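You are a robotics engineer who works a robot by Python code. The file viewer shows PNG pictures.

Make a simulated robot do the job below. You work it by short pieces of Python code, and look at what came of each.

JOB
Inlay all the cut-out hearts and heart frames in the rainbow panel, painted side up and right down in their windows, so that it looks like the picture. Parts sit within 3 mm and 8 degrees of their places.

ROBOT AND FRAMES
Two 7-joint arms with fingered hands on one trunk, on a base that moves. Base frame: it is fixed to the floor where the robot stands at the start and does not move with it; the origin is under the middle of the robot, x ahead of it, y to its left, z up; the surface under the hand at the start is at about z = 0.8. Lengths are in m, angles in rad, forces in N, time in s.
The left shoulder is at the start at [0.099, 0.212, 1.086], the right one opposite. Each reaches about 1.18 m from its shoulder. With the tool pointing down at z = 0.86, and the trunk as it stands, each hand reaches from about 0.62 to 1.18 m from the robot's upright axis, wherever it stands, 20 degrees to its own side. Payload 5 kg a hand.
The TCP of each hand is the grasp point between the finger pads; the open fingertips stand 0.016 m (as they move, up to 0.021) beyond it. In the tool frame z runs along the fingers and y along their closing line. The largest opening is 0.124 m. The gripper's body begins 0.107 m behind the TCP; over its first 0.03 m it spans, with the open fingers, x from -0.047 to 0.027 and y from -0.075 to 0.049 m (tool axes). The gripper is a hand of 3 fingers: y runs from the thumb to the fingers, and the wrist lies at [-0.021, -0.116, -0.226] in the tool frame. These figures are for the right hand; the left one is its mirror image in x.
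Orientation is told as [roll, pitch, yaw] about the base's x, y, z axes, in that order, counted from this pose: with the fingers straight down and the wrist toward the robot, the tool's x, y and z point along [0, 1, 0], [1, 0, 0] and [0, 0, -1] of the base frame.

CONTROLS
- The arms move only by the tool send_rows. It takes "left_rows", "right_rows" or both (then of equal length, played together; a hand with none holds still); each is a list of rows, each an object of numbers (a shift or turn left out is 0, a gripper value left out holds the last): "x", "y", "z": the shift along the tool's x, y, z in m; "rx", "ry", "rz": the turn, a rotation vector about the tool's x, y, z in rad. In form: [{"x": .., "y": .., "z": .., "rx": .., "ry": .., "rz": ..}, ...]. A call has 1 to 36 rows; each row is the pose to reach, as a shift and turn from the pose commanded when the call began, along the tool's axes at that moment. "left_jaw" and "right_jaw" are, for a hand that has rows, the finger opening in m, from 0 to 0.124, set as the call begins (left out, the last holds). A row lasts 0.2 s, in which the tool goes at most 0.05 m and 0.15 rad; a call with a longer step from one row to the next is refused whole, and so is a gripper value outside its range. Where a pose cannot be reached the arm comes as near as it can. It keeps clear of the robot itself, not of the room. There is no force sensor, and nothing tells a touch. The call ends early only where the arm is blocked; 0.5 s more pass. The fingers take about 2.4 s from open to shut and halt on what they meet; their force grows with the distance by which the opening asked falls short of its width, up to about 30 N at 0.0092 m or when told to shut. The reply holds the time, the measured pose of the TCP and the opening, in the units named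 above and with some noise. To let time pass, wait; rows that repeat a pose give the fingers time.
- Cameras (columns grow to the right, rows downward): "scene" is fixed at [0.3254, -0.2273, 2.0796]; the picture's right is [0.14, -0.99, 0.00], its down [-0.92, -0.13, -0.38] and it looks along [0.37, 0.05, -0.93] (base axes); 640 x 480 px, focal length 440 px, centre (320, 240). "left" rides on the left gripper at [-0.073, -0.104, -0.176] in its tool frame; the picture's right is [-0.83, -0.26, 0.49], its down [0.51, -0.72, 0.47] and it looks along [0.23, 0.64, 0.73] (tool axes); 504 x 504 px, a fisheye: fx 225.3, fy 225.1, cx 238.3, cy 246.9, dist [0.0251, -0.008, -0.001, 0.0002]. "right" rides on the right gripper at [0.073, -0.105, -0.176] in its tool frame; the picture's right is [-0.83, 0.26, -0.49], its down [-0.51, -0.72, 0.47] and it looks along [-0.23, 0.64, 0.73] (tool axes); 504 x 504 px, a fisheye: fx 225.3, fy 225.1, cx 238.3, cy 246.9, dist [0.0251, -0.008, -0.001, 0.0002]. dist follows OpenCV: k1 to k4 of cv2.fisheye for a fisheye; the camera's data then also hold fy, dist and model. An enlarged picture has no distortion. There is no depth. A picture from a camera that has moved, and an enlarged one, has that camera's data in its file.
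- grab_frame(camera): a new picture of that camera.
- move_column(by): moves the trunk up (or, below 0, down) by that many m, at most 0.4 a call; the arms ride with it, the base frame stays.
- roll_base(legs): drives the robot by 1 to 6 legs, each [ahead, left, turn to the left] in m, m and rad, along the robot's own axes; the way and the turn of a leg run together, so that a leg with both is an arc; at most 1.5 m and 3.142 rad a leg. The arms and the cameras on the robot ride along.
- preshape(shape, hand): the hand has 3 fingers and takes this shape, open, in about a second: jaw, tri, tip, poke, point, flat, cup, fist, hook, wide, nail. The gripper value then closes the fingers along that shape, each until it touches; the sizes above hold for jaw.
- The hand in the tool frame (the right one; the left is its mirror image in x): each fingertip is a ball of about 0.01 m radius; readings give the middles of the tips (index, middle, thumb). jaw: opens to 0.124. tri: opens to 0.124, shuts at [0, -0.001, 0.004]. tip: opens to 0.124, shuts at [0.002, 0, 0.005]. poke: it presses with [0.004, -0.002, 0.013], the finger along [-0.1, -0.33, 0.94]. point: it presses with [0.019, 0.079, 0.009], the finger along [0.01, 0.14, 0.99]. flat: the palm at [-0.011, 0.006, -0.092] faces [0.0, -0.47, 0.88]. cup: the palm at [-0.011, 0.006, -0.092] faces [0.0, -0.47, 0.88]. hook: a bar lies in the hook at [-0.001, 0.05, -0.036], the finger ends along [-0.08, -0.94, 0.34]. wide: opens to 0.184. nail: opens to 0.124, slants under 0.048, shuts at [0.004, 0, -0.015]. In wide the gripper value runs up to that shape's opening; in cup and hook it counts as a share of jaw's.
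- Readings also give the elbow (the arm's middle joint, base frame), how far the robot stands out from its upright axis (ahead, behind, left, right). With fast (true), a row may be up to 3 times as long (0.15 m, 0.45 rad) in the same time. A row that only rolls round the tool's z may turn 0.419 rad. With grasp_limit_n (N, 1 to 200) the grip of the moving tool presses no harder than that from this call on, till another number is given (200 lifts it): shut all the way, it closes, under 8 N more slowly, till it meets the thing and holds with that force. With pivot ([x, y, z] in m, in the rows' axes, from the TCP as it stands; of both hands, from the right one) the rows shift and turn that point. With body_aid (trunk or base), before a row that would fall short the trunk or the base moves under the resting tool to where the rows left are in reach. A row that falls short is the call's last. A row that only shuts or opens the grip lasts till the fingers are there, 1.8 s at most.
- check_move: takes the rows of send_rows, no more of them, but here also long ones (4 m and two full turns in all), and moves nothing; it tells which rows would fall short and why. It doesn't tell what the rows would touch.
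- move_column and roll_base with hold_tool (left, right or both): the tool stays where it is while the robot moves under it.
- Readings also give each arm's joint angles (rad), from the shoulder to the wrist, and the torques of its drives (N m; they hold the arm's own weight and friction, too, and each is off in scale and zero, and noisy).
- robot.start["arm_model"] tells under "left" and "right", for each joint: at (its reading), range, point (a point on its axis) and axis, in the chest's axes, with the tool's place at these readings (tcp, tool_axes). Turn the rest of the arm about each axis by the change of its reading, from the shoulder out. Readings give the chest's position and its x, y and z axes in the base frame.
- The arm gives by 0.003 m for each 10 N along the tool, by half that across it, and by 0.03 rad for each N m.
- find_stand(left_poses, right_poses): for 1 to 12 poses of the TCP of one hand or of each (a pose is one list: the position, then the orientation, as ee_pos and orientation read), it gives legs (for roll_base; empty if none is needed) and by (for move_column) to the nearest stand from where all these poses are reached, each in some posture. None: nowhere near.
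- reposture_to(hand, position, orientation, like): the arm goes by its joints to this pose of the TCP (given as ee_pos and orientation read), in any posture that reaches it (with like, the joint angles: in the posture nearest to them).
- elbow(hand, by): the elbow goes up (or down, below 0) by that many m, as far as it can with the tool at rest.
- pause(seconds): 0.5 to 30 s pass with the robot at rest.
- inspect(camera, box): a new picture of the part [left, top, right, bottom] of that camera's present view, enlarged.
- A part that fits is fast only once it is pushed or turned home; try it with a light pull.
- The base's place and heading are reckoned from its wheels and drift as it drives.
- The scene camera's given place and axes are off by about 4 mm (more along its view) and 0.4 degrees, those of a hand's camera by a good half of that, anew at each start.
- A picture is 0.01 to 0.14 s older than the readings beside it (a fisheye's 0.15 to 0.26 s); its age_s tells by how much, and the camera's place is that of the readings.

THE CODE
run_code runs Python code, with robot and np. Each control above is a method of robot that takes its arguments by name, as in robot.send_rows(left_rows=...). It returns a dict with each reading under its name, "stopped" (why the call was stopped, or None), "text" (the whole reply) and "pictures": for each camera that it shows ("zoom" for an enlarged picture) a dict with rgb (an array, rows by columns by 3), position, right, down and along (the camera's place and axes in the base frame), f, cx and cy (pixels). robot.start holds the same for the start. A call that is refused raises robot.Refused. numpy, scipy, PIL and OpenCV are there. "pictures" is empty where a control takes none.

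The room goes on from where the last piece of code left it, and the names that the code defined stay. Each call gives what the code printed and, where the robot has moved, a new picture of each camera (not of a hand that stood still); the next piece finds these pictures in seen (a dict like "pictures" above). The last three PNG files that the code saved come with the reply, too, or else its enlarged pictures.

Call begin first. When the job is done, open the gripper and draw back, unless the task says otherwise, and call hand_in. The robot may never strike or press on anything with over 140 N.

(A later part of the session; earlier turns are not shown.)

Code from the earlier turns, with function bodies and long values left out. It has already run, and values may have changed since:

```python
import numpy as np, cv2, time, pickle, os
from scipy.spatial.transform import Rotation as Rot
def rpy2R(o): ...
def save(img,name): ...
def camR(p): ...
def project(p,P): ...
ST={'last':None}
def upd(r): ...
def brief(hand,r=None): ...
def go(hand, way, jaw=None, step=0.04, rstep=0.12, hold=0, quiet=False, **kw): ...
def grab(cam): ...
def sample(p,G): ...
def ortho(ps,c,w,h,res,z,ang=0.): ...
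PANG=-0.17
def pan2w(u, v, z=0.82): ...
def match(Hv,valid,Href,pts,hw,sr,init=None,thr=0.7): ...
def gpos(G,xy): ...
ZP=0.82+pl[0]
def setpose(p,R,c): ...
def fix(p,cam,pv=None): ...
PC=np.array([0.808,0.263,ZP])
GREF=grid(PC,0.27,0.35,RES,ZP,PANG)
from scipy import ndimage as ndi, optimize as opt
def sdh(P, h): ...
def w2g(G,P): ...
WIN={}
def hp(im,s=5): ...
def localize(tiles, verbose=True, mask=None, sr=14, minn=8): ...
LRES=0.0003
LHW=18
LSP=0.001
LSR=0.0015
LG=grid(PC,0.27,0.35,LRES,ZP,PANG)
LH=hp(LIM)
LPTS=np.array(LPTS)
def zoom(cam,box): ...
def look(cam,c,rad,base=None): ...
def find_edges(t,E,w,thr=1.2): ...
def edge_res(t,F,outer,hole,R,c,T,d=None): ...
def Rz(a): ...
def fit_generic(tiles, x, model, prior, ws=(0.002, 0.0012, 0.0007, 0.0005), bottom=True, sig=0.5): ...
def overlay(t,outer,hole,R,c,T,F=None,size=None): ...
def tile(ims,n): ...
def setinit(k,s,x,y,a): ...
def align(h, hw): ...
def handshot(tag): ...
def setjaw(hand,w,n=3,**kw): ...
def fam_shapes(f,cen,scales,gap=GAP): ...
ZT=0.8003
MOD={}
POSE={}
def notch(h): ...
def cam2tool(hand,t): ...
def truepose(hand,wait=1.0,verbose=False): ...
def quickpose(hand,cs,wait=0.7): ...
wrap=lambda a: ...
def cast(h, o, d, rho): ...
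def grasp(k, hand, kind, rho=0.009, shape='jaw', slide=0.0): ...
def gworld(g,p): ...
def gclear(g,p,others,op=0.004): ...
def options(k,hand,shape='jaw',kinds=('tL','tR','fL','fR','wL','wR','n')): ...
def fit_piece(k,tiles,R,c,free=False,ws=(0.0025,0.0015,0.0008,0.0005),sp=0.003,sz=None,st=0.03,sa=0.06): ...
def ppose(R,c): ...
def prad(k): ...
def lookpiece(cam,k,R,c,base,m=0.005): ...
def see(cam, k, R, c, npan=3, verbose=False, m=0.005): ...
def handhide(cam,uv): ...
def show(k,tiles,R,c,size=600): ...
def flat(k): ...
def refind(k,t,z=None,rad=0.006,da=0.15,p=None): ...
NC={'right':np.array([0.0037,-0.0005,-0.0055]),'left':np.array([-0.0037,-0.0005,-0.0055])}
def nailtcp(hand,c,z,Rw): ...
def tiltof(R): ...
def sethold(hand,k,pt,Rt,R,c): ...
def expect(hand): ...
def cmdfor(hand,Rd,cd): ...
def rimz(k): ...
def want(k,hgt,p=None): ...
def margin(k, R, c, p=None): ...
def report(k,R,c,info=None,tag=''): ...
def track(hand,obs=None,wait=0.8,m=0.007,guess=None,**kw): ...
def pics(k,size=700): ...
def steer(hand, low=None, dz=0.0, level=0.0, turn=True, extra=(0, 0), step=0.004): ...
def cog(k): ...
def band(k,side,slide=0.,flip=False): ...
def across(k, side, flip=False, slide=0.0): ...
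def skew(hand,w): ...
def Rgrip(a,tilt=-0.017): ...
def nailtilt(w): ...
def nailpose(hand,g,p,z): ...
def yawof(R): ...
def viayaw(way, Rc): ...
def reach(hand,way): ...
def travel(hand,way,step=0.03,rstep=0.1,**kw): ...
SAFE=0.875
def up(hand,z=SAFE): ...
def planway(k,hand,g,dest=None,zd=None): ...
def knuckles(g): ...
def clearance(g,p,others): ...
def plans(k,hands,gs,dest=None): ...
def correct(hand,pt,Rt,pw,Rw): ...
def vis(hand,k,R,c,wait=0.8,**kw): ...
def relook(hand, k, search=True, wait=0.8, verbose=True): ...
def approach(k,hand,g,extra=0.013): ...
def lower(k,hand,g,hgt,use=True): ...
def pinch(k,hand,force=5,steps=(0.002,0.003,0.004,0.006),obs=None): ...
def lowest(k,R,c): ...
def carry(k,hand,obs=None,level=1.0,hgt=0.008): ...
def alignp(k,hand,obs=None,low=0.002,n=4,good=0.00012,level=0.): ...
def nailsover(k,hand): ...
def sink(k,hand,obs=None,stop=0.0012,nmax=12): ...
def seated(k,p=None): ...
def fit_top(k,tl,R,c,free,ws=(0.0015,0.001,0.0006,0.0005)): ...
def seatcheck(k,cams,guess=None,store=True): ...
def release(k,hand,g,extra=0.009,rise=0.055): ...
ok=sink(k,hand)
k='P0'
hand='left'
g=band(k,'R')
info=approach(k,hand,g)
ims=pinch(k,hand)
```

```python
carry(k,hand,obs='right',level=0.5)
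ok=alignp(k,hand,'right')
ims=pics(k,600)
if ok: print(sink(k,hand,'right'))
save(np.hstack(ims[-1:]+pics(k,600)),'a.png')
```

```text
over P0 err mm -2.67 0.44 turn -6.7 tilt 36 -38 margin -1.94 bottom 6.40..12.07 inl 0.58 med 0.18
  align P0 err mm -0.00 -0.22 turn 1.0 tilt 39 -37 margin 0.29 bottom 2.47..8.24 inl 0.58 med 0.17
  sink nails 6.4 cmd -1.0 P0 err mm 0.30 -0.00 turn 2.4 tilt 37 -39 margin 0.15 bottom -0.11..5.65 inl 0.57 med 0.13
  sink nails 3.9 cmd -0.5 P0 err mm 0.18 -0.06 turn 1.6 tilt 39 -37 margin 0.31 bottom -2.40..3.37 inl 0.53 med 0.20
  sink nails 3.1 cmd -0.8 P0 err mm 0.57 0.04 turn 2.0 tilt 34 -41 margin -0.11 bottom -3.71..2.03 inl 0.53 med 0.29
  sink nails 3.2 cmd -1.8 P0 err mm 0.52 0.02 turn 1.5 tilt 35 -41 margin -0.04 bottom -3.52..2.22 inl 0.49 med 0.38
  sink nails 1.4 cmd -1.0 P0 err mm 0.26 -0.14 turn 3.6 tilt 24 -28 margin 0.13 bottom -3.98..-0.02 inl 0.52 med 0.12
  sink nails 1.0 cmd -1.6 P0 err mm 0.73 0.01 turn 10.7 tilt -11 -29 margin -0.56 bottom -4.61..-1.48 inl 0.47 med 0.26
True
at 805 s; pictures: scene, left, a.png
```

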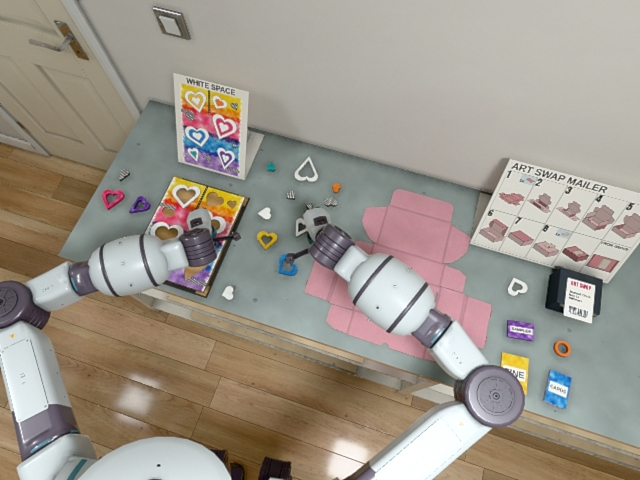

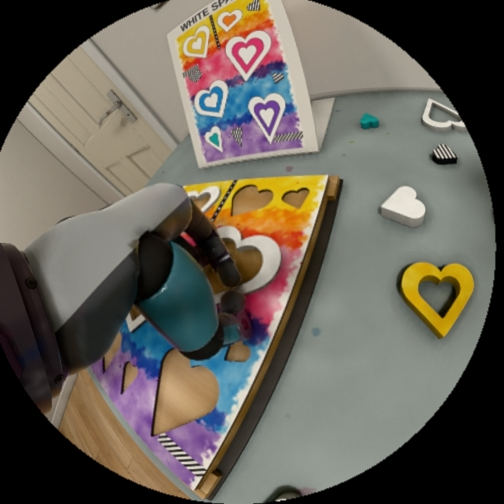

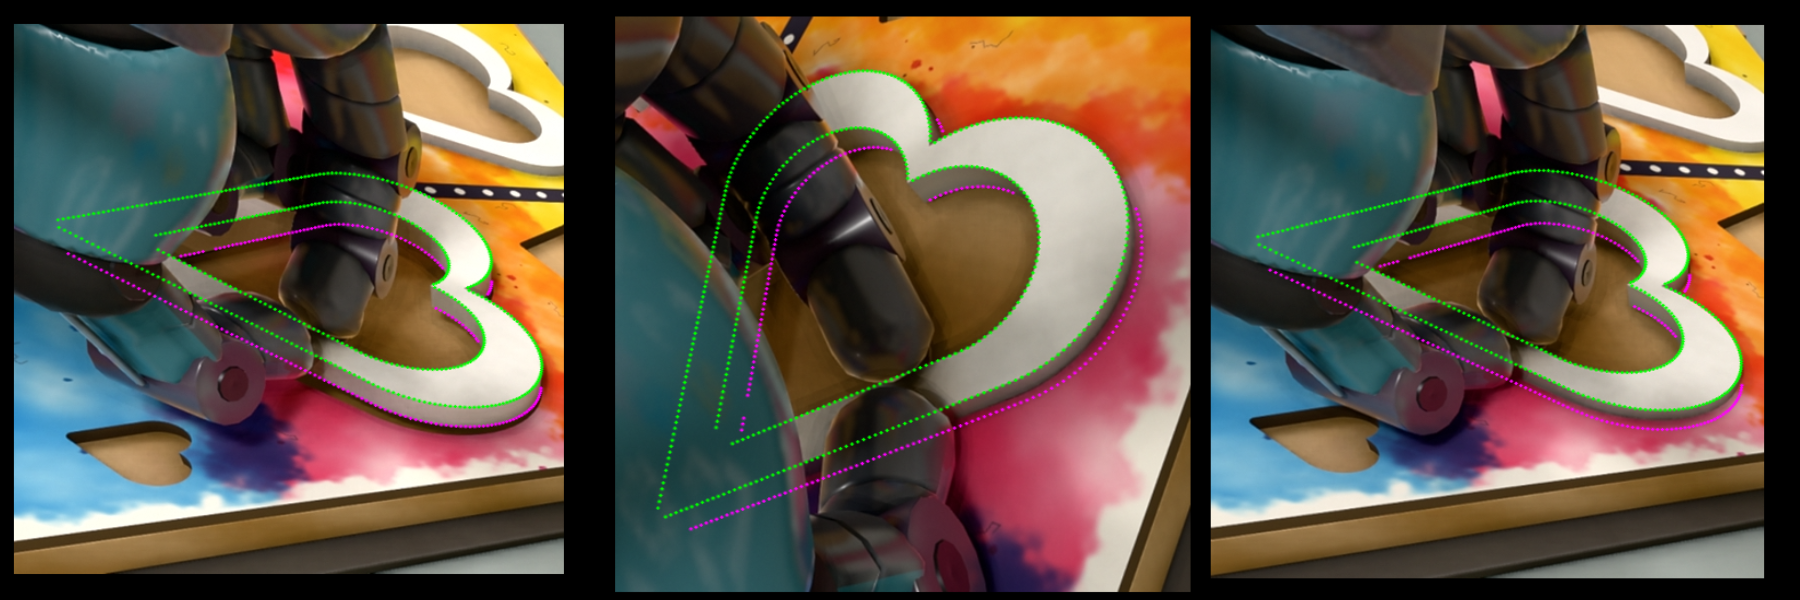

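```python
release(k,hand,g)
travel(hand,[up(hand,0.93),([0.78,0.56,0.95],rpy2R([0,0,-0.5]))]); upd(robot.pause(seconds=1.0))
print(seatcheck(k,['scene','left','right']),POSE[k]); save(np.hstack(pics(k,600)),'a.png')
plans('T0',['right','left'],[across('T0',s,flip=f) for s in 'LR' for f in (False,True)])
plans('V0',['right','left'],[band('V0',s,flip=f) for s in 'LR' for f in (False,True)])
```

```text
seat P0 err mm 0.07 -0.59 turn 7.4 tilt 0 0 margin -0.12 bottom -3.91..-3.88 inl 1.00 med 0.15
  over the floor 0.09..0.12 mm ['scene', 'left', 'right']
True [ 0.8372  0.1993 -0.4337]
T0 right acrossL w 48 cog 1 tip 37 yaw -1.43 -> -0.88 pick 40 Y1 place -2 B0 OK
T0 right acrossLf w 48 cog 1 tip 37 yaw 1.72 -> 2.26 pick 41 Y1 place -2 B0 right hand would fall short: row 2, 3, 4, 5, 6 (row 2: joint 7 at its end (1 is at the shoulder); short by 0.082 m and 0.908 rad; 
T0 right acrossR w 50 cog -2 tip 38 yaw 0.69 -> 1.23 pick 43 S1 place 41 B0 OK
T0 right acrossRf w 50 cog -2 tip 38 yaw -2.45 -> -1.91 pick 42 S1 place 41 B0 right hand would fall short: row 6, 7 (row 6: joint 2, 6 at its end (1 is at the shoulder); short by 0.144 m and 0.157 rad; no cle
T0 left acrossL w 48 cog 1 tip 37 yaw -1.43 -> -0.88 pick 40 Y1 place -2 B0 OK
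T0 left acrossLf w 48 cog 1 tip 37 yaw 1.72 -> 2.26 pick 41 Y1 place -2 B0 left hand would fall short: row 3, 4, 5, 6 (row 3: the arm would meet the other arm; short by 0.086 m and 0.297 rad; another postu
T0 left acrossR w 50 cog -2 tip 38 yaw 0.69 -> 1.23 pick 43 S1 place 41 B0 left hand would fall short: row 2, 3, 4, 5 (row 2: the arm would meet the other arm; short by 0.04 m and 0.07 rad; another posture
T0 left acrossRf w 50 cog -2 tip 38 yaw -2.45 -> -1.91 pick 42 S1 place 41 B0 left hand would fall short: row 3, 4, 5 (row 3: the arm is stretched; short by 0.011 m and 0.035 rad; another posture of the arm r
V0 right bandL w 7  yaw 2.08 -> -1.35 pick 75 S1 place 59 B0 right hand would fall short: row 2, 3, 4, 5, 6, 7 (row 2: joint 7 at its end (1 is at the shoulder); short by 0.083 m and 0.454 ra
V0 right bandLf w 7  yaw -1.06 -> 1.79 pick 74 S1 place 60 B0 right hand would fall short: row 3, 4, 5, 9, 10 (row 3: the arm is stretched; short by 0.019 m and 0.087 rad; another posture of t
V0 right bandR w 8  yaw -2.07 -> 0.78 pick 58 T1 place 64 P0 right hand would fall short: row 3, 4, 5, 6 (row 3: the arm is stretched; short by 0.087 m and 0.663 rad; another posture of the a
V0 right bandRf w 8  yaw 1.07 -> -2.36 pick 58 T1 place 63 P0 right hand would fall short: row 2, 3, 4, 5 (row 2: joint 7 at its end (1 is at the shoulder); short by 0.167 m and 0.367 rad; ano
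V0 left bandL w 7  yaw 2.08 -> -1.35 pick 75 S1 place 59 B0 left hand would fall short: row 3, 4, 5, 6 (row 3: the arm is stretched; short by 0.189 m and 0.681 rad; another posture of the ar
V0 left bandLf w 7  yaw -1.06 -> 1.79 pick 74 S1 place 60 B0 left hand would fall short: row 2, 3, 4, 5 (row 2: the arm is stretched; short by 0.068 m and 0.052 rad; another posture of the ar
V0 left bandR w 8  yaw -2.07 -> 0.78 pick 58 T1 place 64 P0 left hand would fall short: row 3, 4, 5, 6 (row 3: the arm is stretched; short by 0.213 m and 0.454 rad; another posture of the ar
V0 left bandRf w 8  yaw 1.07 -> -2.36 pick 58 T1 place 63 P0 left hand would fall short: row 3, 4, 5, 6 (row 3: the arm is stretched; short by 0.073 m and 0.175 rad; another posture of the ar
at 815 s; pictures: scene, left, a.png
```

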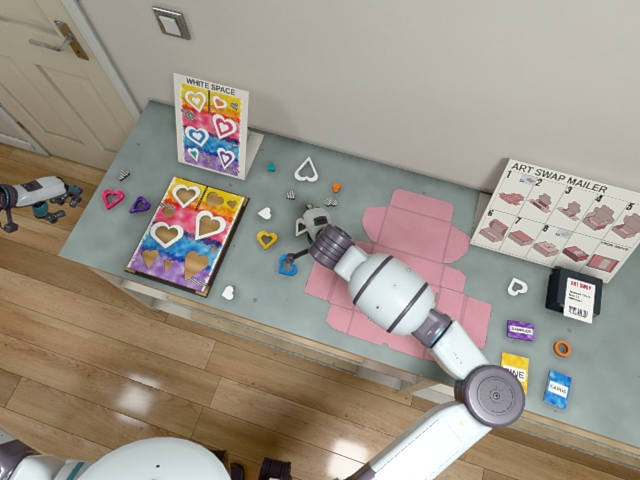

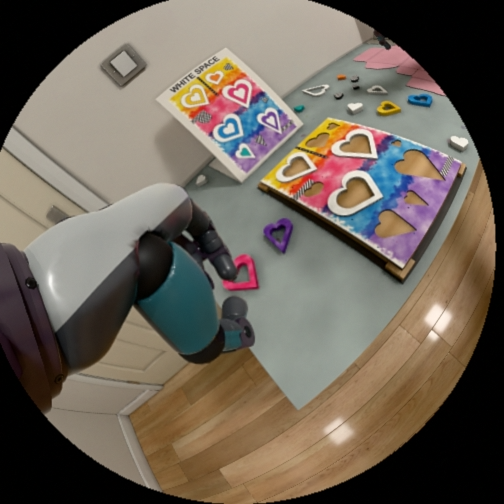

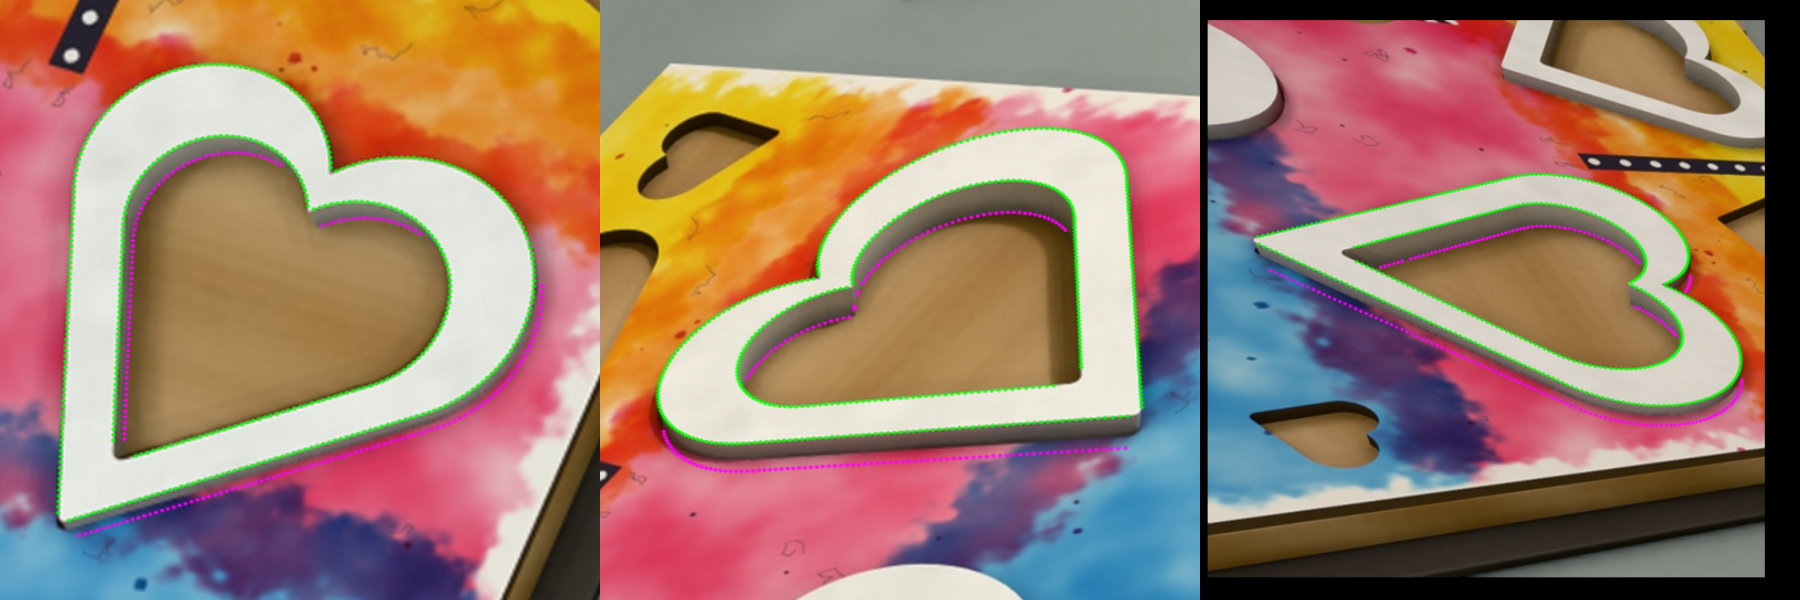

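```python
lib16=r'''
def approach(k,hand,g,extra=0.011,maxw=0.047,via=()):
    if ST['last'][hand+'_shape']!='nail': upd(robot.preshape(shape='nail',hand=hand))
    travel(hand,[up(hand)]+list(via)+[nailpose(hand,g,POSE[k],SAFE),nailpose(hand,g,POSE[k],ZT+MOD[k]['T']+0.02)],jaw=min(g['w']+extra,maxw))
    R,c,info,pt,Rt=relook(hand,k,wait=1.2)
    return info
def lower(k,hand,g,hgt,use=True,tol=0.0012):
    R,c,info=ST['fit']; pt,Rt=ST['pt']
    if use: POSE[k]=ppose(R,c)
    def off(h):
        R,c,info,pt,Rt=relook(hand,k,search=False,verbose=False); p=ppose(R,c) if (info['inl']>0.3 and np.abs(ppose(R,c)-POSE[k])[:2].max()<0.002) else POSE[k]
        pw,Rw=nailpose(hand,g,p,ZT+h); e=(pt+Rt@NC[hand])-(pw+Rw@NC[hand])
        print('  at %.1f nails off'%(h*1000),e*1000,'part moved',(ppose(R,c)-POSE[k])*1000,'inl %.2f'%info['inl'],'grip',ST['last'][hand+'_grip_width'])
        return e,pt,Rt,pw,Rw,p
    p=POSE[k]
    if (pt+Rt@NC[hand])[2]>ZT+MOD[k]['T']+0.002:
        h=MOD[k]['T']+0.007; go(hand,[correct(hand,pt,Rt,*nailpose(hand,g,p,ZT+h))],step=0.007,quiet=True)
        for i in range(3):
            e,pt,Rt,pw,Rw,p=off(h)
            if np.abs(e[:2]).max()<tol or i==2: break
            go(hand,[correct(hand,pt,Rt,pw,Rw)],quiet=True)
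    go(hand,[correct(hand,pt,Rt,*nailpose(hand,g,p,ZT+hgt+0.0004))],step=0.005,quiet=True)
    for i in range(3):
        e,pt,Rt,pw,Rw,p=off(hgt)
        if abs(e[2])<0.00065 and np.abs(e[:2]).max()<0.0013: break
        if i<2: go(hand,[correct(hand,pt,Rt,pw,Rw)],quiet=True)
'''
open('lib16.py','w').write(lib16); exec(lib16)
k='T0'; hand='right'; g=across(k,'R')
info=approach(k,hand,g,maxw=0.053); assert info['inl']>0.3
lower(k,hand,g,0.0055,tol=0.0008); ims=pics(k,600)
save(np.hstack(ims),'a.png')
```

```text
seen T0 [ 0.8822 -0.0896 -0.3394] moved [ 0.1934 -0.1955 -0.721 ] inl 0.85 med 0.14 loc (163, array([0.1, 0.2, 0.5]))
  at 14.9 nails off [-0.6589 -0.5292  0.1097] part moved [ 0.2254 -0.1854  0.5857] inl 0.88 grip 0.0526
  at 5.5 nails off [-0.253   0.2618  0.0558] part moved [ 0.1133 -0.0033  0.4286] inl 0.86 grip 0.0529
at 821 s; pictures: scene, right, a.png
```

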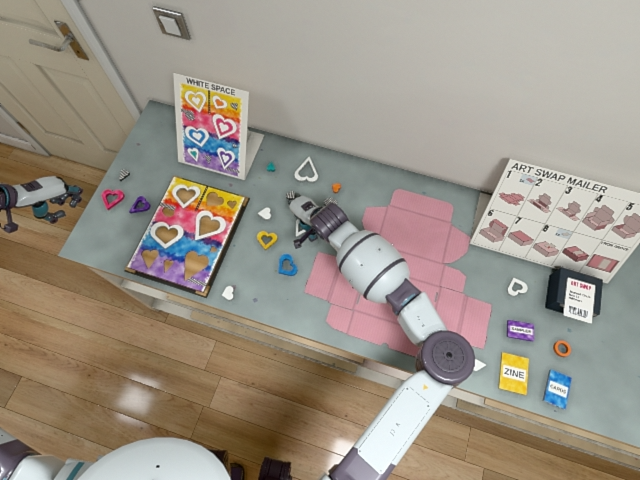

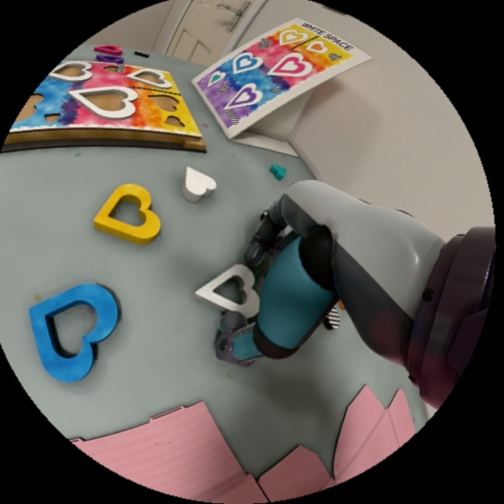

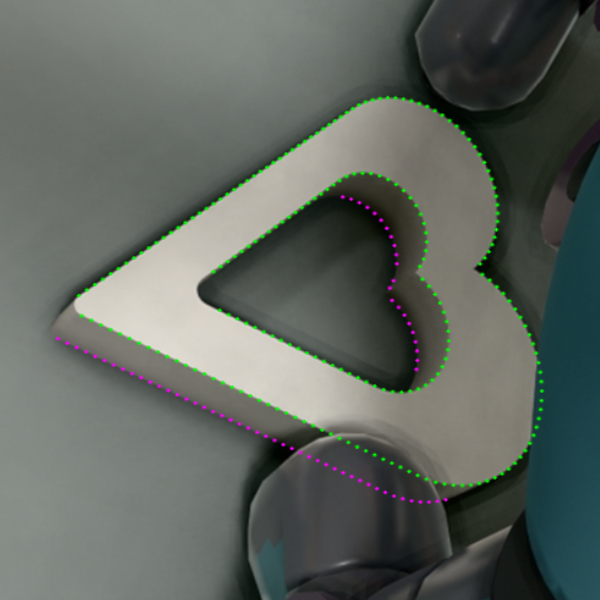

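```python
setjaw(hand,0.048,3)
R,c,info,pt,Rt=relook(hand,k,search=False)
lower(k,hand,g,0.0025)
ims=pinch(k,hand)
save(np.hstack(ims),'a.png')
```

```text
seen T0 [ 0.8836 -0.0883 -0.3299] moved [1.4202 1.3272 9.562 ] inl 0.60 med 0.54 loc (157, array([0.9, 0.7, 0.2]))
  at 2.5 nails off [-0.9086 -0.885   2.3585] part moved [ 1.5014  0.4341 20.9258] inl 0.78 grip 0.0417
  at 2.5 nails off [-0.6826 -0.8631  2.0446] part moved [ 1.7423  0.4706 36.4429] inl 0.76 grip 0.0421
  at 2.5 nails off [1.7172 1.1183 1.7163] part moved [ 0.708   1.0712 42.0723] inl 0.24 grip 0.0423
  seen T0 [ 0.8861 -0.0867 -0.2672] moved [ 2.515   1.5419 62.6887] inl 0.76 med 0.18 loc (163, array([0.9, 1.2, 0.2]))
  grip 0.0423 [[0.0035, 0.031, -0.0153], [-0.0127, -0.0034, -0.0685], [0.0028, -0.032, -0.0161]]
  lift: nails 4.3 bottom -0.3..-0.0 tilt(tool x,y) [-0.005  0.018] in hand [11.8 -6.1 -9. ] inl 0.78 grip 0.0423
  lift: nails 5.2 bottom -0.3..1.0 tilt(tool x,y) [-0.004  0.035] in hand [11.9 -5.5 -8.7] inl 0.77 grip 0.042
  lift: nails 7.6 bottom 1.4..4.0 tilt(tool x,y) [0.026 0.052] in hand [12.1 -5.1 -8.5] inl 0.78 grip 0.0417
  lift: nails 13.7 bottom 7.4..9.9 tilt(tool x,y) [0.026 0.053] in hand [12.1 -5.  -8.4] inl 0.76 grip 0.0417
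at 834 s; pictures: scene, right, a.png
```

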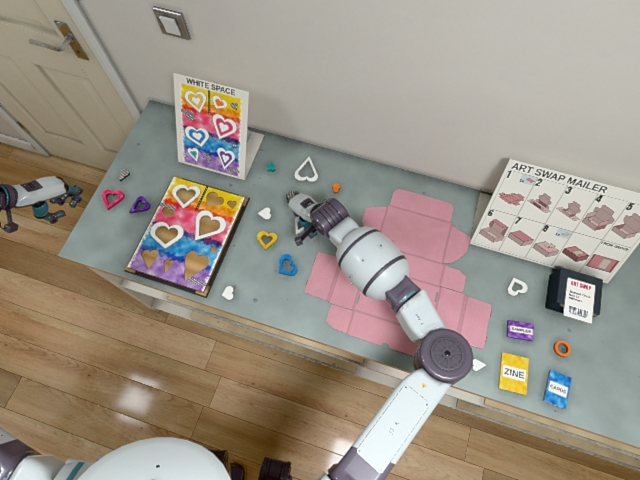

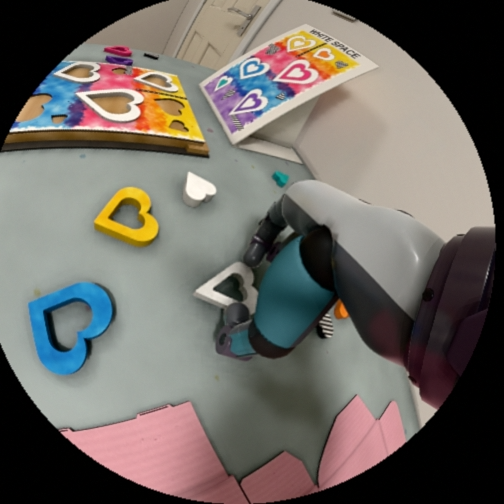

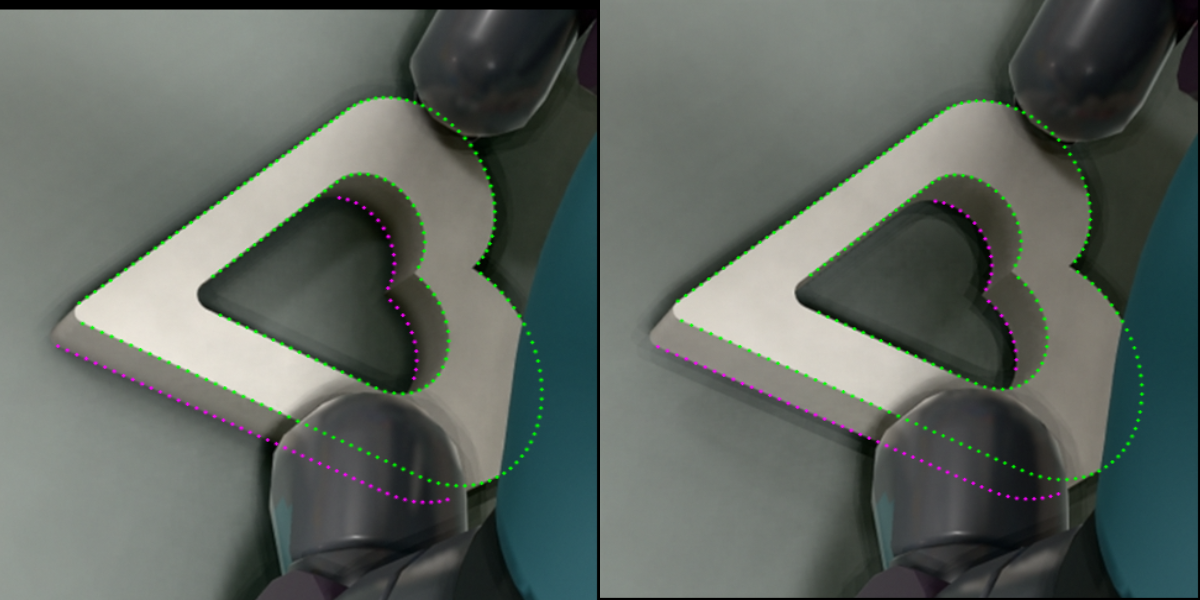

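```python
carry(k,hand,obs='left',level=0.5)
brief(hand)
ok=alignp(k,hand,'left')
ims=pics(k,600)
if ok: print(sink(k,hand,'left'))
save(np.hstack(ims[-1:]+pics(k,600)),'a.png')
```

```text
over T0 err mm -0.56 0.15 turn -2.5 tilt -24 21 margin -0.07 bottom 5.49..7.20 inl 0.46 med 0.84
right t 842.3 pos [0.7226, 0.3528, 0.8269] ori [0.01, -0.034, 1.172] grip 0.0412 q [2.18, 0.042, -1.634, 1.421, -1.744, 0.84, -2.866] stopped None
  align T0 err mm 0.60 0.30 turn -2.1 tilt -34 28 margin -0.22 bottom 2.86..5.24 inl 0.67 med 0.57
  align T0 err mm 0.70 0.27 turn -3.9 tilt -33 31 margin -0.32 bottom 1.85..4.18 inl 0.69 med 0.48
  align T0 err mm -0.18 -0.86 turn -3.6 tilt -31 27 margin -0.47 bottom 2.97..5.13 inl 0.61 med 0.67
  align T0 err mm -0.40 0.68 turn -2.6 tilt -32 25 margin -0.38 bottom 1.52..3.75 inl 0.51 med 0.84
at 848 s; pictures: scene, right, a.png
```

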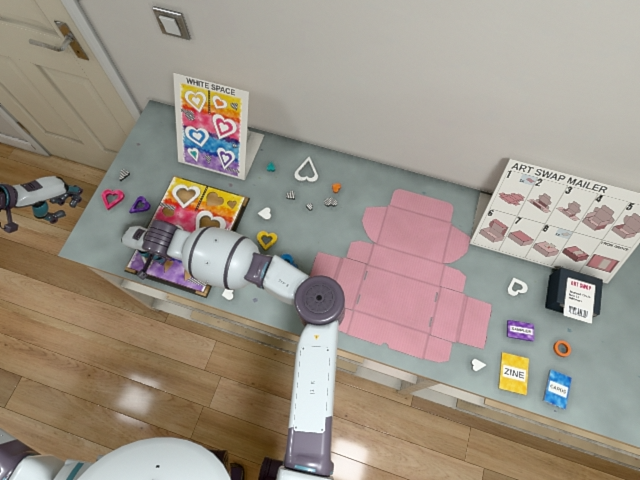

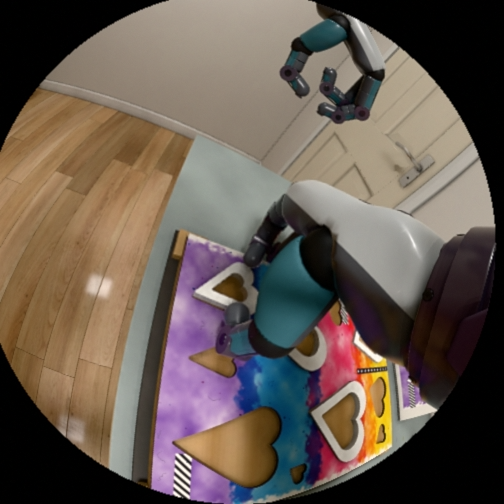

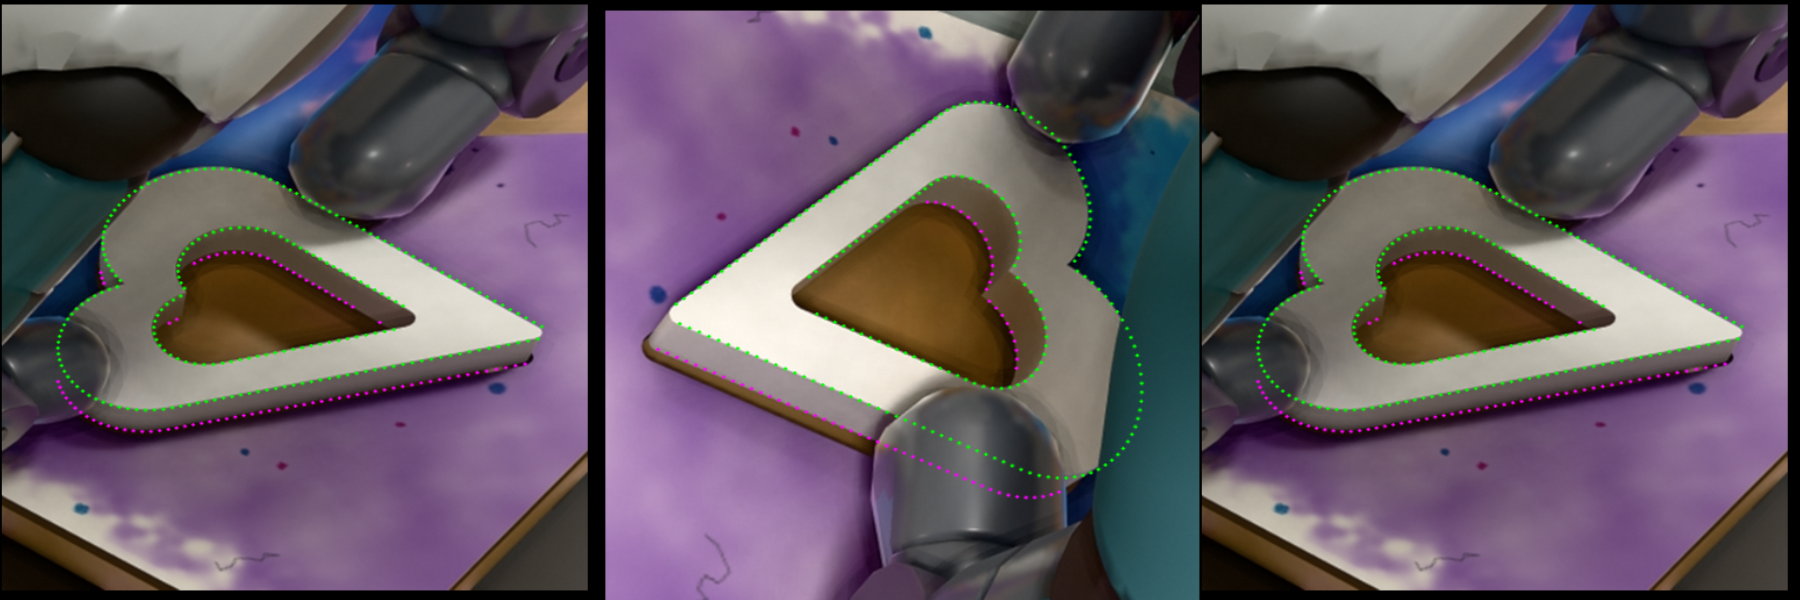

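```python
for t in ST['tl']: print(t['cam'],t['loc'])
lib17=r'''
def localshift(t,c,rad=0.07):
    # plane error of this picture near c, from the panel's texture
    d=np.linalg.norm(gpos(LG,LPTS2.astype(float))[:,:2]-c[:2],axis=1); idx=np.where(d<rad)[0]
    im=ortho(t if isinstance(t,list) else [t],PC,0.27,0.35,LRES,ZP,PANG); valid=im.sum(2)>0
    m=match(hp(im),valid,LH,LPTS2[idx],LHW2,4,thr=0.75)
    if len(m)<4: return None,len(m)
    e=gpos(LG,m[:,1:3])[:,:2]-gpos(LG,LPTS2[idx][m[:,0].astype(int)].astype(float))[:,:2]
    return np.median(e,0),(len(m),np.median(np.abs(e-np.median(e,0)),0)*1000)
'''
open('lib17.py','w').write(lib17); exec(lib17)
LHW2=11
uv=w2g(GREF,LG); pm=(uv[...,0]>80)&(uv[...,0]<1314)&(uv[...,1]>20)&(uv[...,1]<1652)
for h in WIN.values(): pm&=sdh(LG[...,:2],h)>0.0015
okc=ndi.binary_erosion(pm,np.ones((2*LHW2+1,2*LHW2+1)))
e=sum(cv2.cornerMinEigenVal(LH[...,j].copy(),17,3) for j in range(3)); e[~okc]=0; LPTS2=[]
while len(LPTS2)<600:
    i=np.unravel_index(np.argmax(e),e.shape)
    if e[i]<=0: break
    LPTS2.append(i[::-1]); cv2.circle(e,(int(i[1]),int(i[0])),13,0,-1)
LPTS2=np.array(LPTS2)
R,c,_=ST['fit']
for t in ST['tl']:
    s=localshift(t,c); print(t['cam'],None if s[0] is None else s[0]*1000,s[1])
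    R1,c1,info=fit_piece(k,[t],R,c,free=True,ws=(0.001,0.0006,0.0005)); report(k,R1,c1,info,t['cam'])
```

```text
right {'n': 63, 'x': array([ 0.0006,  0.0008, -0.0014, -0.001 , -0.0022,  0.0017]), 'rms': np.float64(0.1531837345911473), 'span': array([0.2908, 0.2795])}
left {'n': 99, 'x': array([ 0.0011,  0.0001,  0.0002,  0.0002, -0.002 ,  0.    ]), 'rms': np.float64(0.0645557767687112), 'span': array([0.307, 0.184])}
right [-0.3864  0.2048] (10, array([0.0467, 0.0807]))
right T0 err mm -0.35 0.79 turn -0.4 tilt -40 36 margin -0.37 bottom 0.93..3.77 inl 0.77 med 0.14
left [ 0.1367 -0.1117] (14, array([0.0279, 0.0247]))
left T0 err mm 0.30 -0.31 turn -2.1 tilt -44 38 margin 0.01 bottom -0.08..3.00 inl 0.88 med 0.11
at 848 s; pictures: none, as the robot has not moved
```

```python
b=fix(grab('right'),'right'); Pn=[]
for u in (-0.062,0.062):
    for v in (-0.11,0,0.11):
        q=pan2w(u,v); d=q-b['position']; cs_=d@b['along']/np.linalg.norm(d)
        t=look('right',q,0.075,base=b) if cs_>0.5 else None
        print(u,v,round(cs_,2),t and t['f'],t and t['position'],handhide('right',project(b,q)))
        if t: Pn.append(fix(t,'right'))
t=fix(lookpiece('right',k,R,c,b,0.02),'right'); Pn.append(t)
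o,info=localize(Pn); ims=[]
for tt in o:
    im=ortho([tt],PC,0.27,0.35,LRES,ZP,PANG); m=match(hp(im),im.sum(2)>0,LH,LPTS,LHW,4,thr=0.65); im=im.copy()
    for j,x,y,s in m:
        p=LPTS[int(j)]; cv2.arrowedLine(im,tuple(int(v) for v in p),(int(p[0]+(x-p[0])*40),int(p[1]+(y-p[1])*40)),(0,255,0),3)
    ims.append(cv2.resize(im,None,fx=0.5,fy=0.5,interpolation=cv2.INTER_AREA))
save(tile(ims,4),'a.png')
```

```text
-0.062 -0.11 0.97 661.6 [0.6151 0.277  0.9969] 0.29129438129994856
-0.062 0 0.9 766.6 [0.6151 0.277  0.9969] 0.4718775246382611
-0.062 0.11 0.8 867.1 [0.6151 0.277  0.9969] 0.46551765891644176
0.062 -0.11 0.65 117.5 [0.6151 0.277  0.9969] 0.0
0.062 0 0.64 117.5 [0.6151 0.277  0.9969] 0.0
0.062 0.11 0.6 283.7 [0.6151 0.277  0.9969] 0.0
loc n 77 dx [ 0.7367  1.2993 -1.5802 -3.3312 -1.5946  1.0476] rms 0.124 span [0.3052 0.158 ]
at 848 s; pictures: a.png
```

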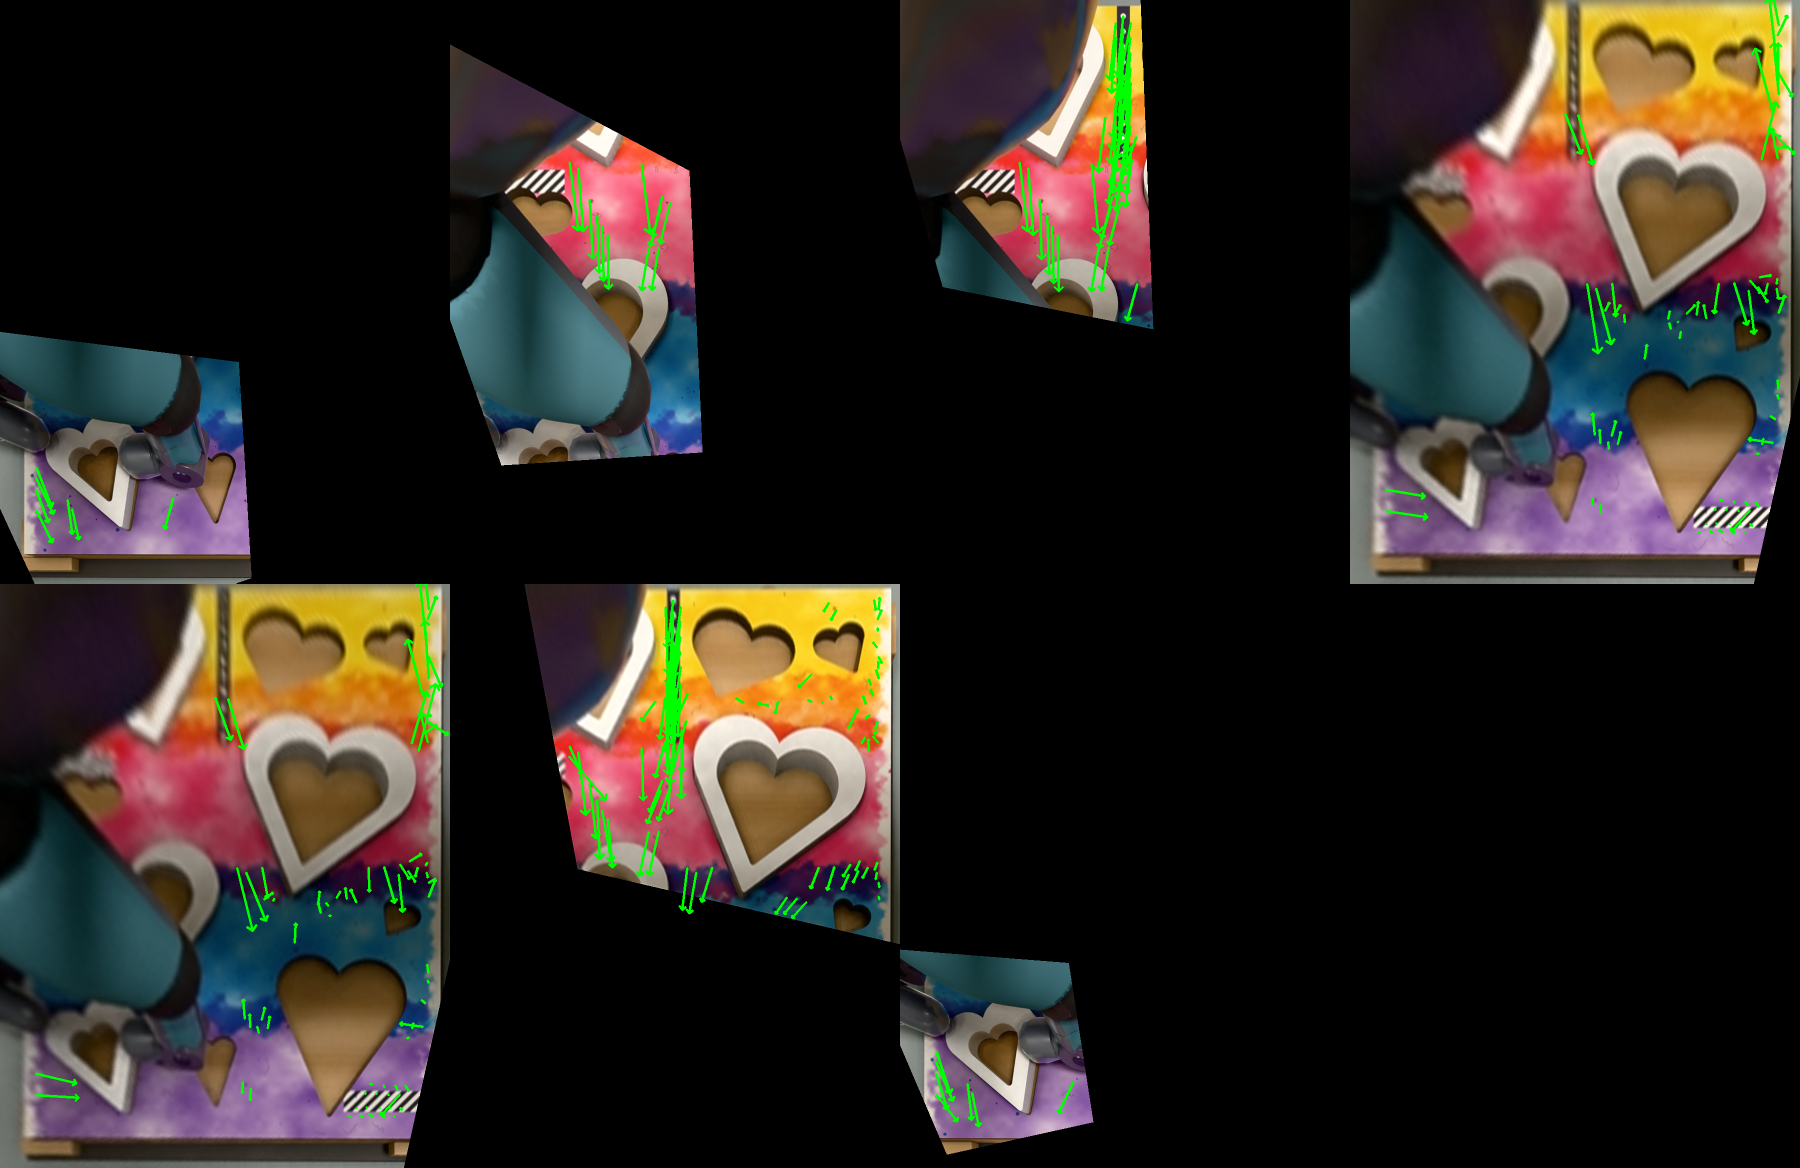

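```python
for cam,b1,b2 in (('right',[150,200,350,400],[190,290,270,370]),('scene',[0,100,320,340],[130,200,236,280])):
    A=zoom(cam,b1); B=zoom(cam,b2); print(A['f'],B['f'],A['cx'],B['cx'])
    u,v=np.meshgrid(np.arange(B['rgb'].shape[1]),np.arange(B['rgb'].shape[0]))
    mu=((u+0.5-B['cx'])/B['f']*A['f']+A['cx']-0.5).astype(np.float32); mv=((v+0.5-B['cy'])/B['f']*A['f']+A['cy']-0.5).astype(np.float32)
    W=cv2.remap(A['rgb'],mu,mv,cv2.INTER_CUBIC); g1=cv2.cvtColor(W,cv2.COLOR_RGB2GRAY).astype(np.float32); g2=cv2.GaussianBlur(cv2.cvtColor(B['rgb'],cv2.COLOR_RGB2GRAY).astype(np.float32),(0,0),1.5)
    cc,M=cv2.findTransformECC(g2,g1,np.eye(2,3,dtype=np.float32),cv2.MOTION_AFFINE,(3,100,1e-6)); ctr=np.array([250,250,1.])
    print(cam,cc,M,'shift at centre',M@ctr-ctr[:2],'expected if PIX0=0:',0.5*(B['f']/A['f']-1))
```

```text
444.1 1198.7 217.3 302.2
right 0.9925087315411733 [[ 1.0007  0.0014  0.2049]
 [ 0.0017  1.0018 -0.5963]] shift at centre [0.7246 0.276 ] expected if PIX0=0: 0.8495834271560458
879.6 2638.9 640.0 1142.0
scene 0.9938427151473493 [[ 1.0008 -0.0002 -0.3358]
 [-0.      0.9997  0.0605]] shift at centre [-0.1764 -0.0146] expected if PIX0=0: 1.000056844020009
at 848 s; pictures: 1663_zoom.png, 1664_zoom.png, 1665_zoom.png
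```

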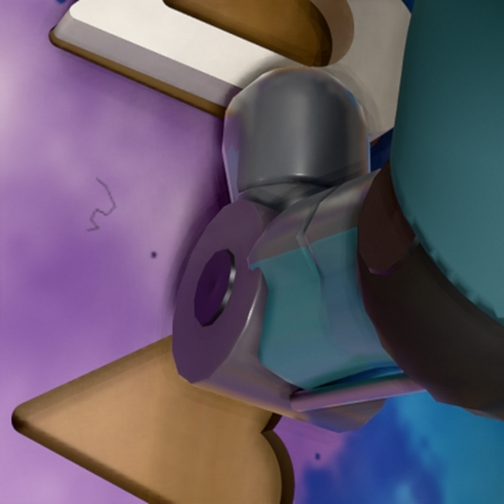

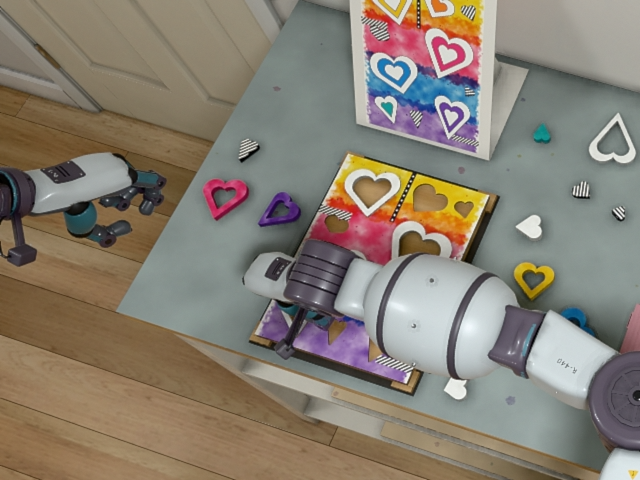

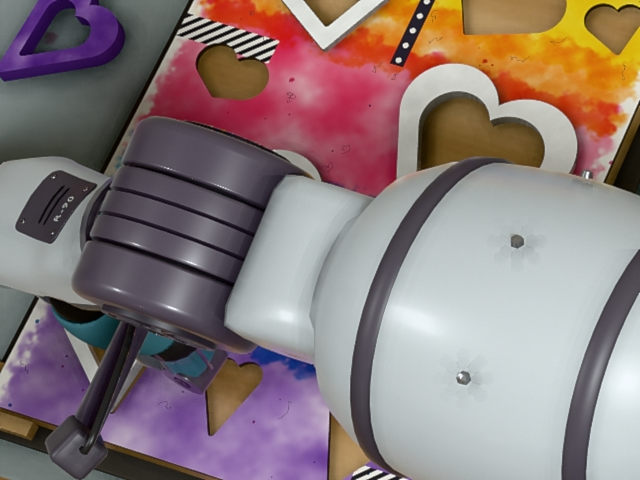

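```python
def cmpz(A,B):
    u,v=np.meshgrid(np.arange(B['rgb'].shape[1]),np.arange(B['rgb'].shape[0]))
    mu=((u+0.5-B['cx'])/B['f']*A['f']+A['cx']-0.5).astype(np.float32); mv=((v+0.5-B['cy'])/B['f']*A['f']+A['cy']-0.5).astype(np.float32)
    W=cv2.remap(A['rgb'],mu,mv,cv2.INTER_CUBIC); s=B['f']/A['f']
    g1=hp(cv2.GaussianBlur(W,(0,0),1.0),12).sum(2); g2=hp(cv2.GaussianBlur(B['rgb'],(0,0),np.hypot(1.0,0.6*s)),12).sum(2)
    cc,M=cv2.findTransformECC(g2,g1,np.eye(2,3,dtype=np.float32),cv2.MOTION_TRANSLATION,(3,100,1e-6))
    return 'fA %.0f fB %.0f cc %.3f shift in A px %s'%(A['f'],B['f'],cc,np.round(M[:,2]/s,3))
for cam,bB,bAs in (('right',[175,330,255,410],([150,300,290,440],[120,250,330,450],[100,150,400,450],[140,320,270,430])),('left',[250,170,334,254],([220,140,360,280],[180,100,400,320],[100,80,420,400]))):
    B=zoom(cam,bB)
    for bA in bAs: print(cam,cmpz(zoom(cam,bA),B))
save(np.zeros((8,8,3)),'a.png')
```

```text
right fA 516 fB 979 cc 0.972 shift in A px [0.047 0.003]
right fA 351 fB 979 cc 0.953 shift in A px [0.094 0.003]
right fA 158 fB 979 cc 0.869 shift in A px [0.228 0.164]
right fA 634 fB 979 cc 0.984 shift in A px [ 0.04  -0.056]
left fA 685 fB 1208 cc 0.986 shift in A px [-0.101 -0.012]
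left fA 371 fB 1208 cc 0.960 shift in A px [-0.021  0.042]
left fA 214 fB 1208 cc 0.907 shift in A px [0.115 0.143]
at 848 s; pictures: a.png
```

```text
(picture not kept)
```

```python
lib18=r'''
def tile_matches(t,sr,pts,hw,thr):
    P=gpos(LG,pts.astype(float)); uv=project(t,P); Hh,W=t['rgb'].shape[:2]
    J=np.stack([project(t,P+[1e-3,0,0])-uv,project(t,P+[0,1e-3,0])-uv],2); sv=np.linalg.svd(J,compute_uv=False)[:,1]   # px per mm, worst way
    ok=(uv[:,0]>0)&(uv[:,0]<W)&(uv[:,1]>0)&(uv[:,1]<Hh)&(sv>1.1)&((P-t['position'])@t['along']>0)
    idx=np.where(ok)[0]
    if not len(idx): return np.zeros((0,8))
    mg=hw+sr+18; lo=np.maximum(pts[idx].min(0)-mg,0); hi_=np.minimum(pts[idx].max(0)+mg,[LG.shape[1],LG.shape[0]])
    G_=LG[lo[1]:hi_[1],lo[0]:hi_[0]]; im,valid,_=sample(t,G_)
    m=match(hp(im),valid,LH[lo[1]:hi_[1],lo[0]:hi_[0]],pts[idx]-lo,hw,sr,thr=thr)
    if not len(m): return np.zeros((0,8))
    j=idx[m[:,0].astype(int)]; Q=gpos(LG,m[:,1:3]+lo); dc=(Q-t['position'])@camR(t); dc/=np.linalg.norm(dc,axis=1,keepdims=True)
    return np.c_[P[j],dc,0.00004+0.00012/sv[j],j]
def localize(tiles,verbose=True,near=None,minn=8):
    out=tiles; R0_=camR(tiles[0]); c0=tiles[0]['position']; x=np.zeros(6); info=None
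    for it in range(2):
        M=[tile_matches(t,14 if it==0 else 4,LPTS,LHW,0.7) for t in out]
        if it==1 and near is not None:
            d=np.linalg.norm(gpos(LG,LPTS2.astype(float))[:,:2]-near[:2],axis=1); M.append(tile_matches(out[-1],4,LPTS2[d<0.075],LHW2,0.78)); M[-1][:,7]+=1000
        M=np.vstack(M); M=M[np.argsort(M[:,6])]; M=M[np.unique(M[:,7],return_index=True)[1]]
        if len(M)<minn:
            if verbose: print('localize: too few',len(M))
            return tiles,None
        P,dc,sg=M[:,:3],M[:,3:6],M[:,6].copy()
        if near is not None: sg*=np.sqrt(1+(np.linalg.norm(P[:,:2]-near[:2],axis=1)/0.08)**2)
        def err(x):
            d=dc@(Rot.from_rotvec(x[3:]).as_matrix()@R0_).T; q=P-(c0+x[:3]); return q-d*(q*d).sum(1,keepdims=True)
        pr=np.diag(1/np.r_[[LSP]*3,[LSR]*3])
        for sc in ((30,10,5,3,2,2) if it==0 else (3,2,2)):
            e=err(x); w=1/sg/np.sqrt(1+(np.linalg.norm(e,axis=1)/sg/sc)**2)
            J=np.stack([((err(x+d)-e)*w[:,None]).ravel()/1e-6 for d in np.eye(6)*1e-6],1)
            x=x-np.linalg.lstsq(np.vstack([J,pr]),np.r_[(e*w[:,None]).ravel(),pr@x],rcond=None)[0]
        out=[setpose(t,Rot.from_rotvec(x[3:]).as_matrix()@R0_,c0+x[:3]) for t in tiles]; e=np.linalg.norm(err(x),axis=1)
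        info=dict(n=len(M),x=x,rms=np.median(e)*1000,p80=np.percentile(e,80)*1000,span=np.ptp(P[:,:2],axis=0))
        if near is not None:
            nn=np.linalg.norm(P[:,:2]-near[:2],axis=1)<0.06; info['nnear']=int(nn.sum()); info['enear']=np.median(err(x)[nn],0)*1000 if nn.any() else None
    if verbose: print('loc',info)
    return out,info
def see(cam,k,R,c,npan=3,verbose=False,m=0.005):
    b=fix(grab(cam),cam); onp=abs((c[:2]-PC[:2])@[np.cos(PANG),np.sin(PANG)])<0.17 and abs((c[:2]-PC[:2])@[-np.sin(PANG),np.cos(PANG)])<0.13
    t=lookpiece(cam,k,R,c,b,max(m,0.012) if onp else m); t=fix(t,cam) if t else None
    cand=[]
    for u in (-0.065,0.065):
        for v in (-0.11,0,0.11):
            q=pan2w(u,v); d=q-b['position']; L=np.linalg.norm(d); cs_=d@b['along']/L
            uv=project(b,q); hid=0 if cam=='scene' else handhide(cam,uv)
            if cs_>0.6 and hid<0.75: cand.append((-(1.15-hid)/(L+0.2)*min(1,cs_/0.8)**3/(0.15+np.linalg.norm((q-c)[:2])),u,v,0.075 if cs_>0.75 else 0.055))
    Pn=[look(cam,pan2w(u,v),r,base=b) for _,u,v,r in sorted(cand)[:npan]]; Pn=[fix(p,cam) for p in Pn if p]; info=None
    if Pn:
        o,info=localize(Pn+([t] if t else []),verbose,near=c if (onp and t) else None)
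        if info is not None and t: t=o[-1]
        if info is not None: b=setpose(b,camR(o[0]),o[0]['position'])
    if t: t['loc']=info; t['cam']=cam
    return t,b
'''
open('lib18.py','w').write(lib18); exec(lib18)
tl=[]; t0=time.time()
for cam in ('right','left'):
    t,b=see(cam,k,R,c,verbose=True); tl.append(t); s=localshift(t,c); print(cam,None if s[0] is None else s[0]*1000,s[1],time.time()-t0)
    R1,c1,info=fit_piece(k,[t],R,c,free=True,ws=(0.001,0.0006,0.0005)); report(k,R1,c1,info,cam)
R1,c1,info=fit_piece(k,tl,R,c,free=True,ws=(0.001,0.0006,0.0005)); report(k,R1,c1,info,'both')
save(np.zeros((8,8,3)),'a.png')
```

```text
loc {'n': 46, 'x': array([ 0.0009,  0.0004, -0.0015,  0.0006, -0.0023,  0.0012]), 'rms': np.float64(0.058784463313033254), 'p80': np.float64(0.1886700847451014), 'span': array([0.2512, 0.2191]), 'nnear': 17, 'enear': array([ 0.002 , -0.0015,  0.0005])}
right [-0.0055  0.0006] (12, array([0.016 , 0.0158])) 5.444040060043335
right T0 err mm -0.69 0.07 turn -10.8 tilt -47 47 margin -0.31 bottom 1.73..5.15 inl 0.65 med 0.29
loc {'n': 118, 'x': array([ 0.0012,  0.0002,  0.0002, -0.0001, -0.0016, -0.0001]), 'rms': np.float64(0.023606072977648045), 'p80': np.float64(0.04522959234811954), 'span': array([0.3094, 0.1869]), 'nnear': 27, 'enear': array([-0.0083,  0.0043, -0.0035])}
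left [ 0.0116 -0.0082] (19, array([0.0099, 0.0149])) 11.660347938537598
left T0 err mm 0.14 -0.06 turn -1.6 tilt -44 38 margin 0.30 bottom 0.14..3.25 inl 0.88 med 0.09
both T0 err mm -0.05 0.49 turn -2.2 tilt -40 35 margin 0.01 bottom 1.04..3.88 inl 0.83 med 0.15
at 848 s; pictures: a.png
```

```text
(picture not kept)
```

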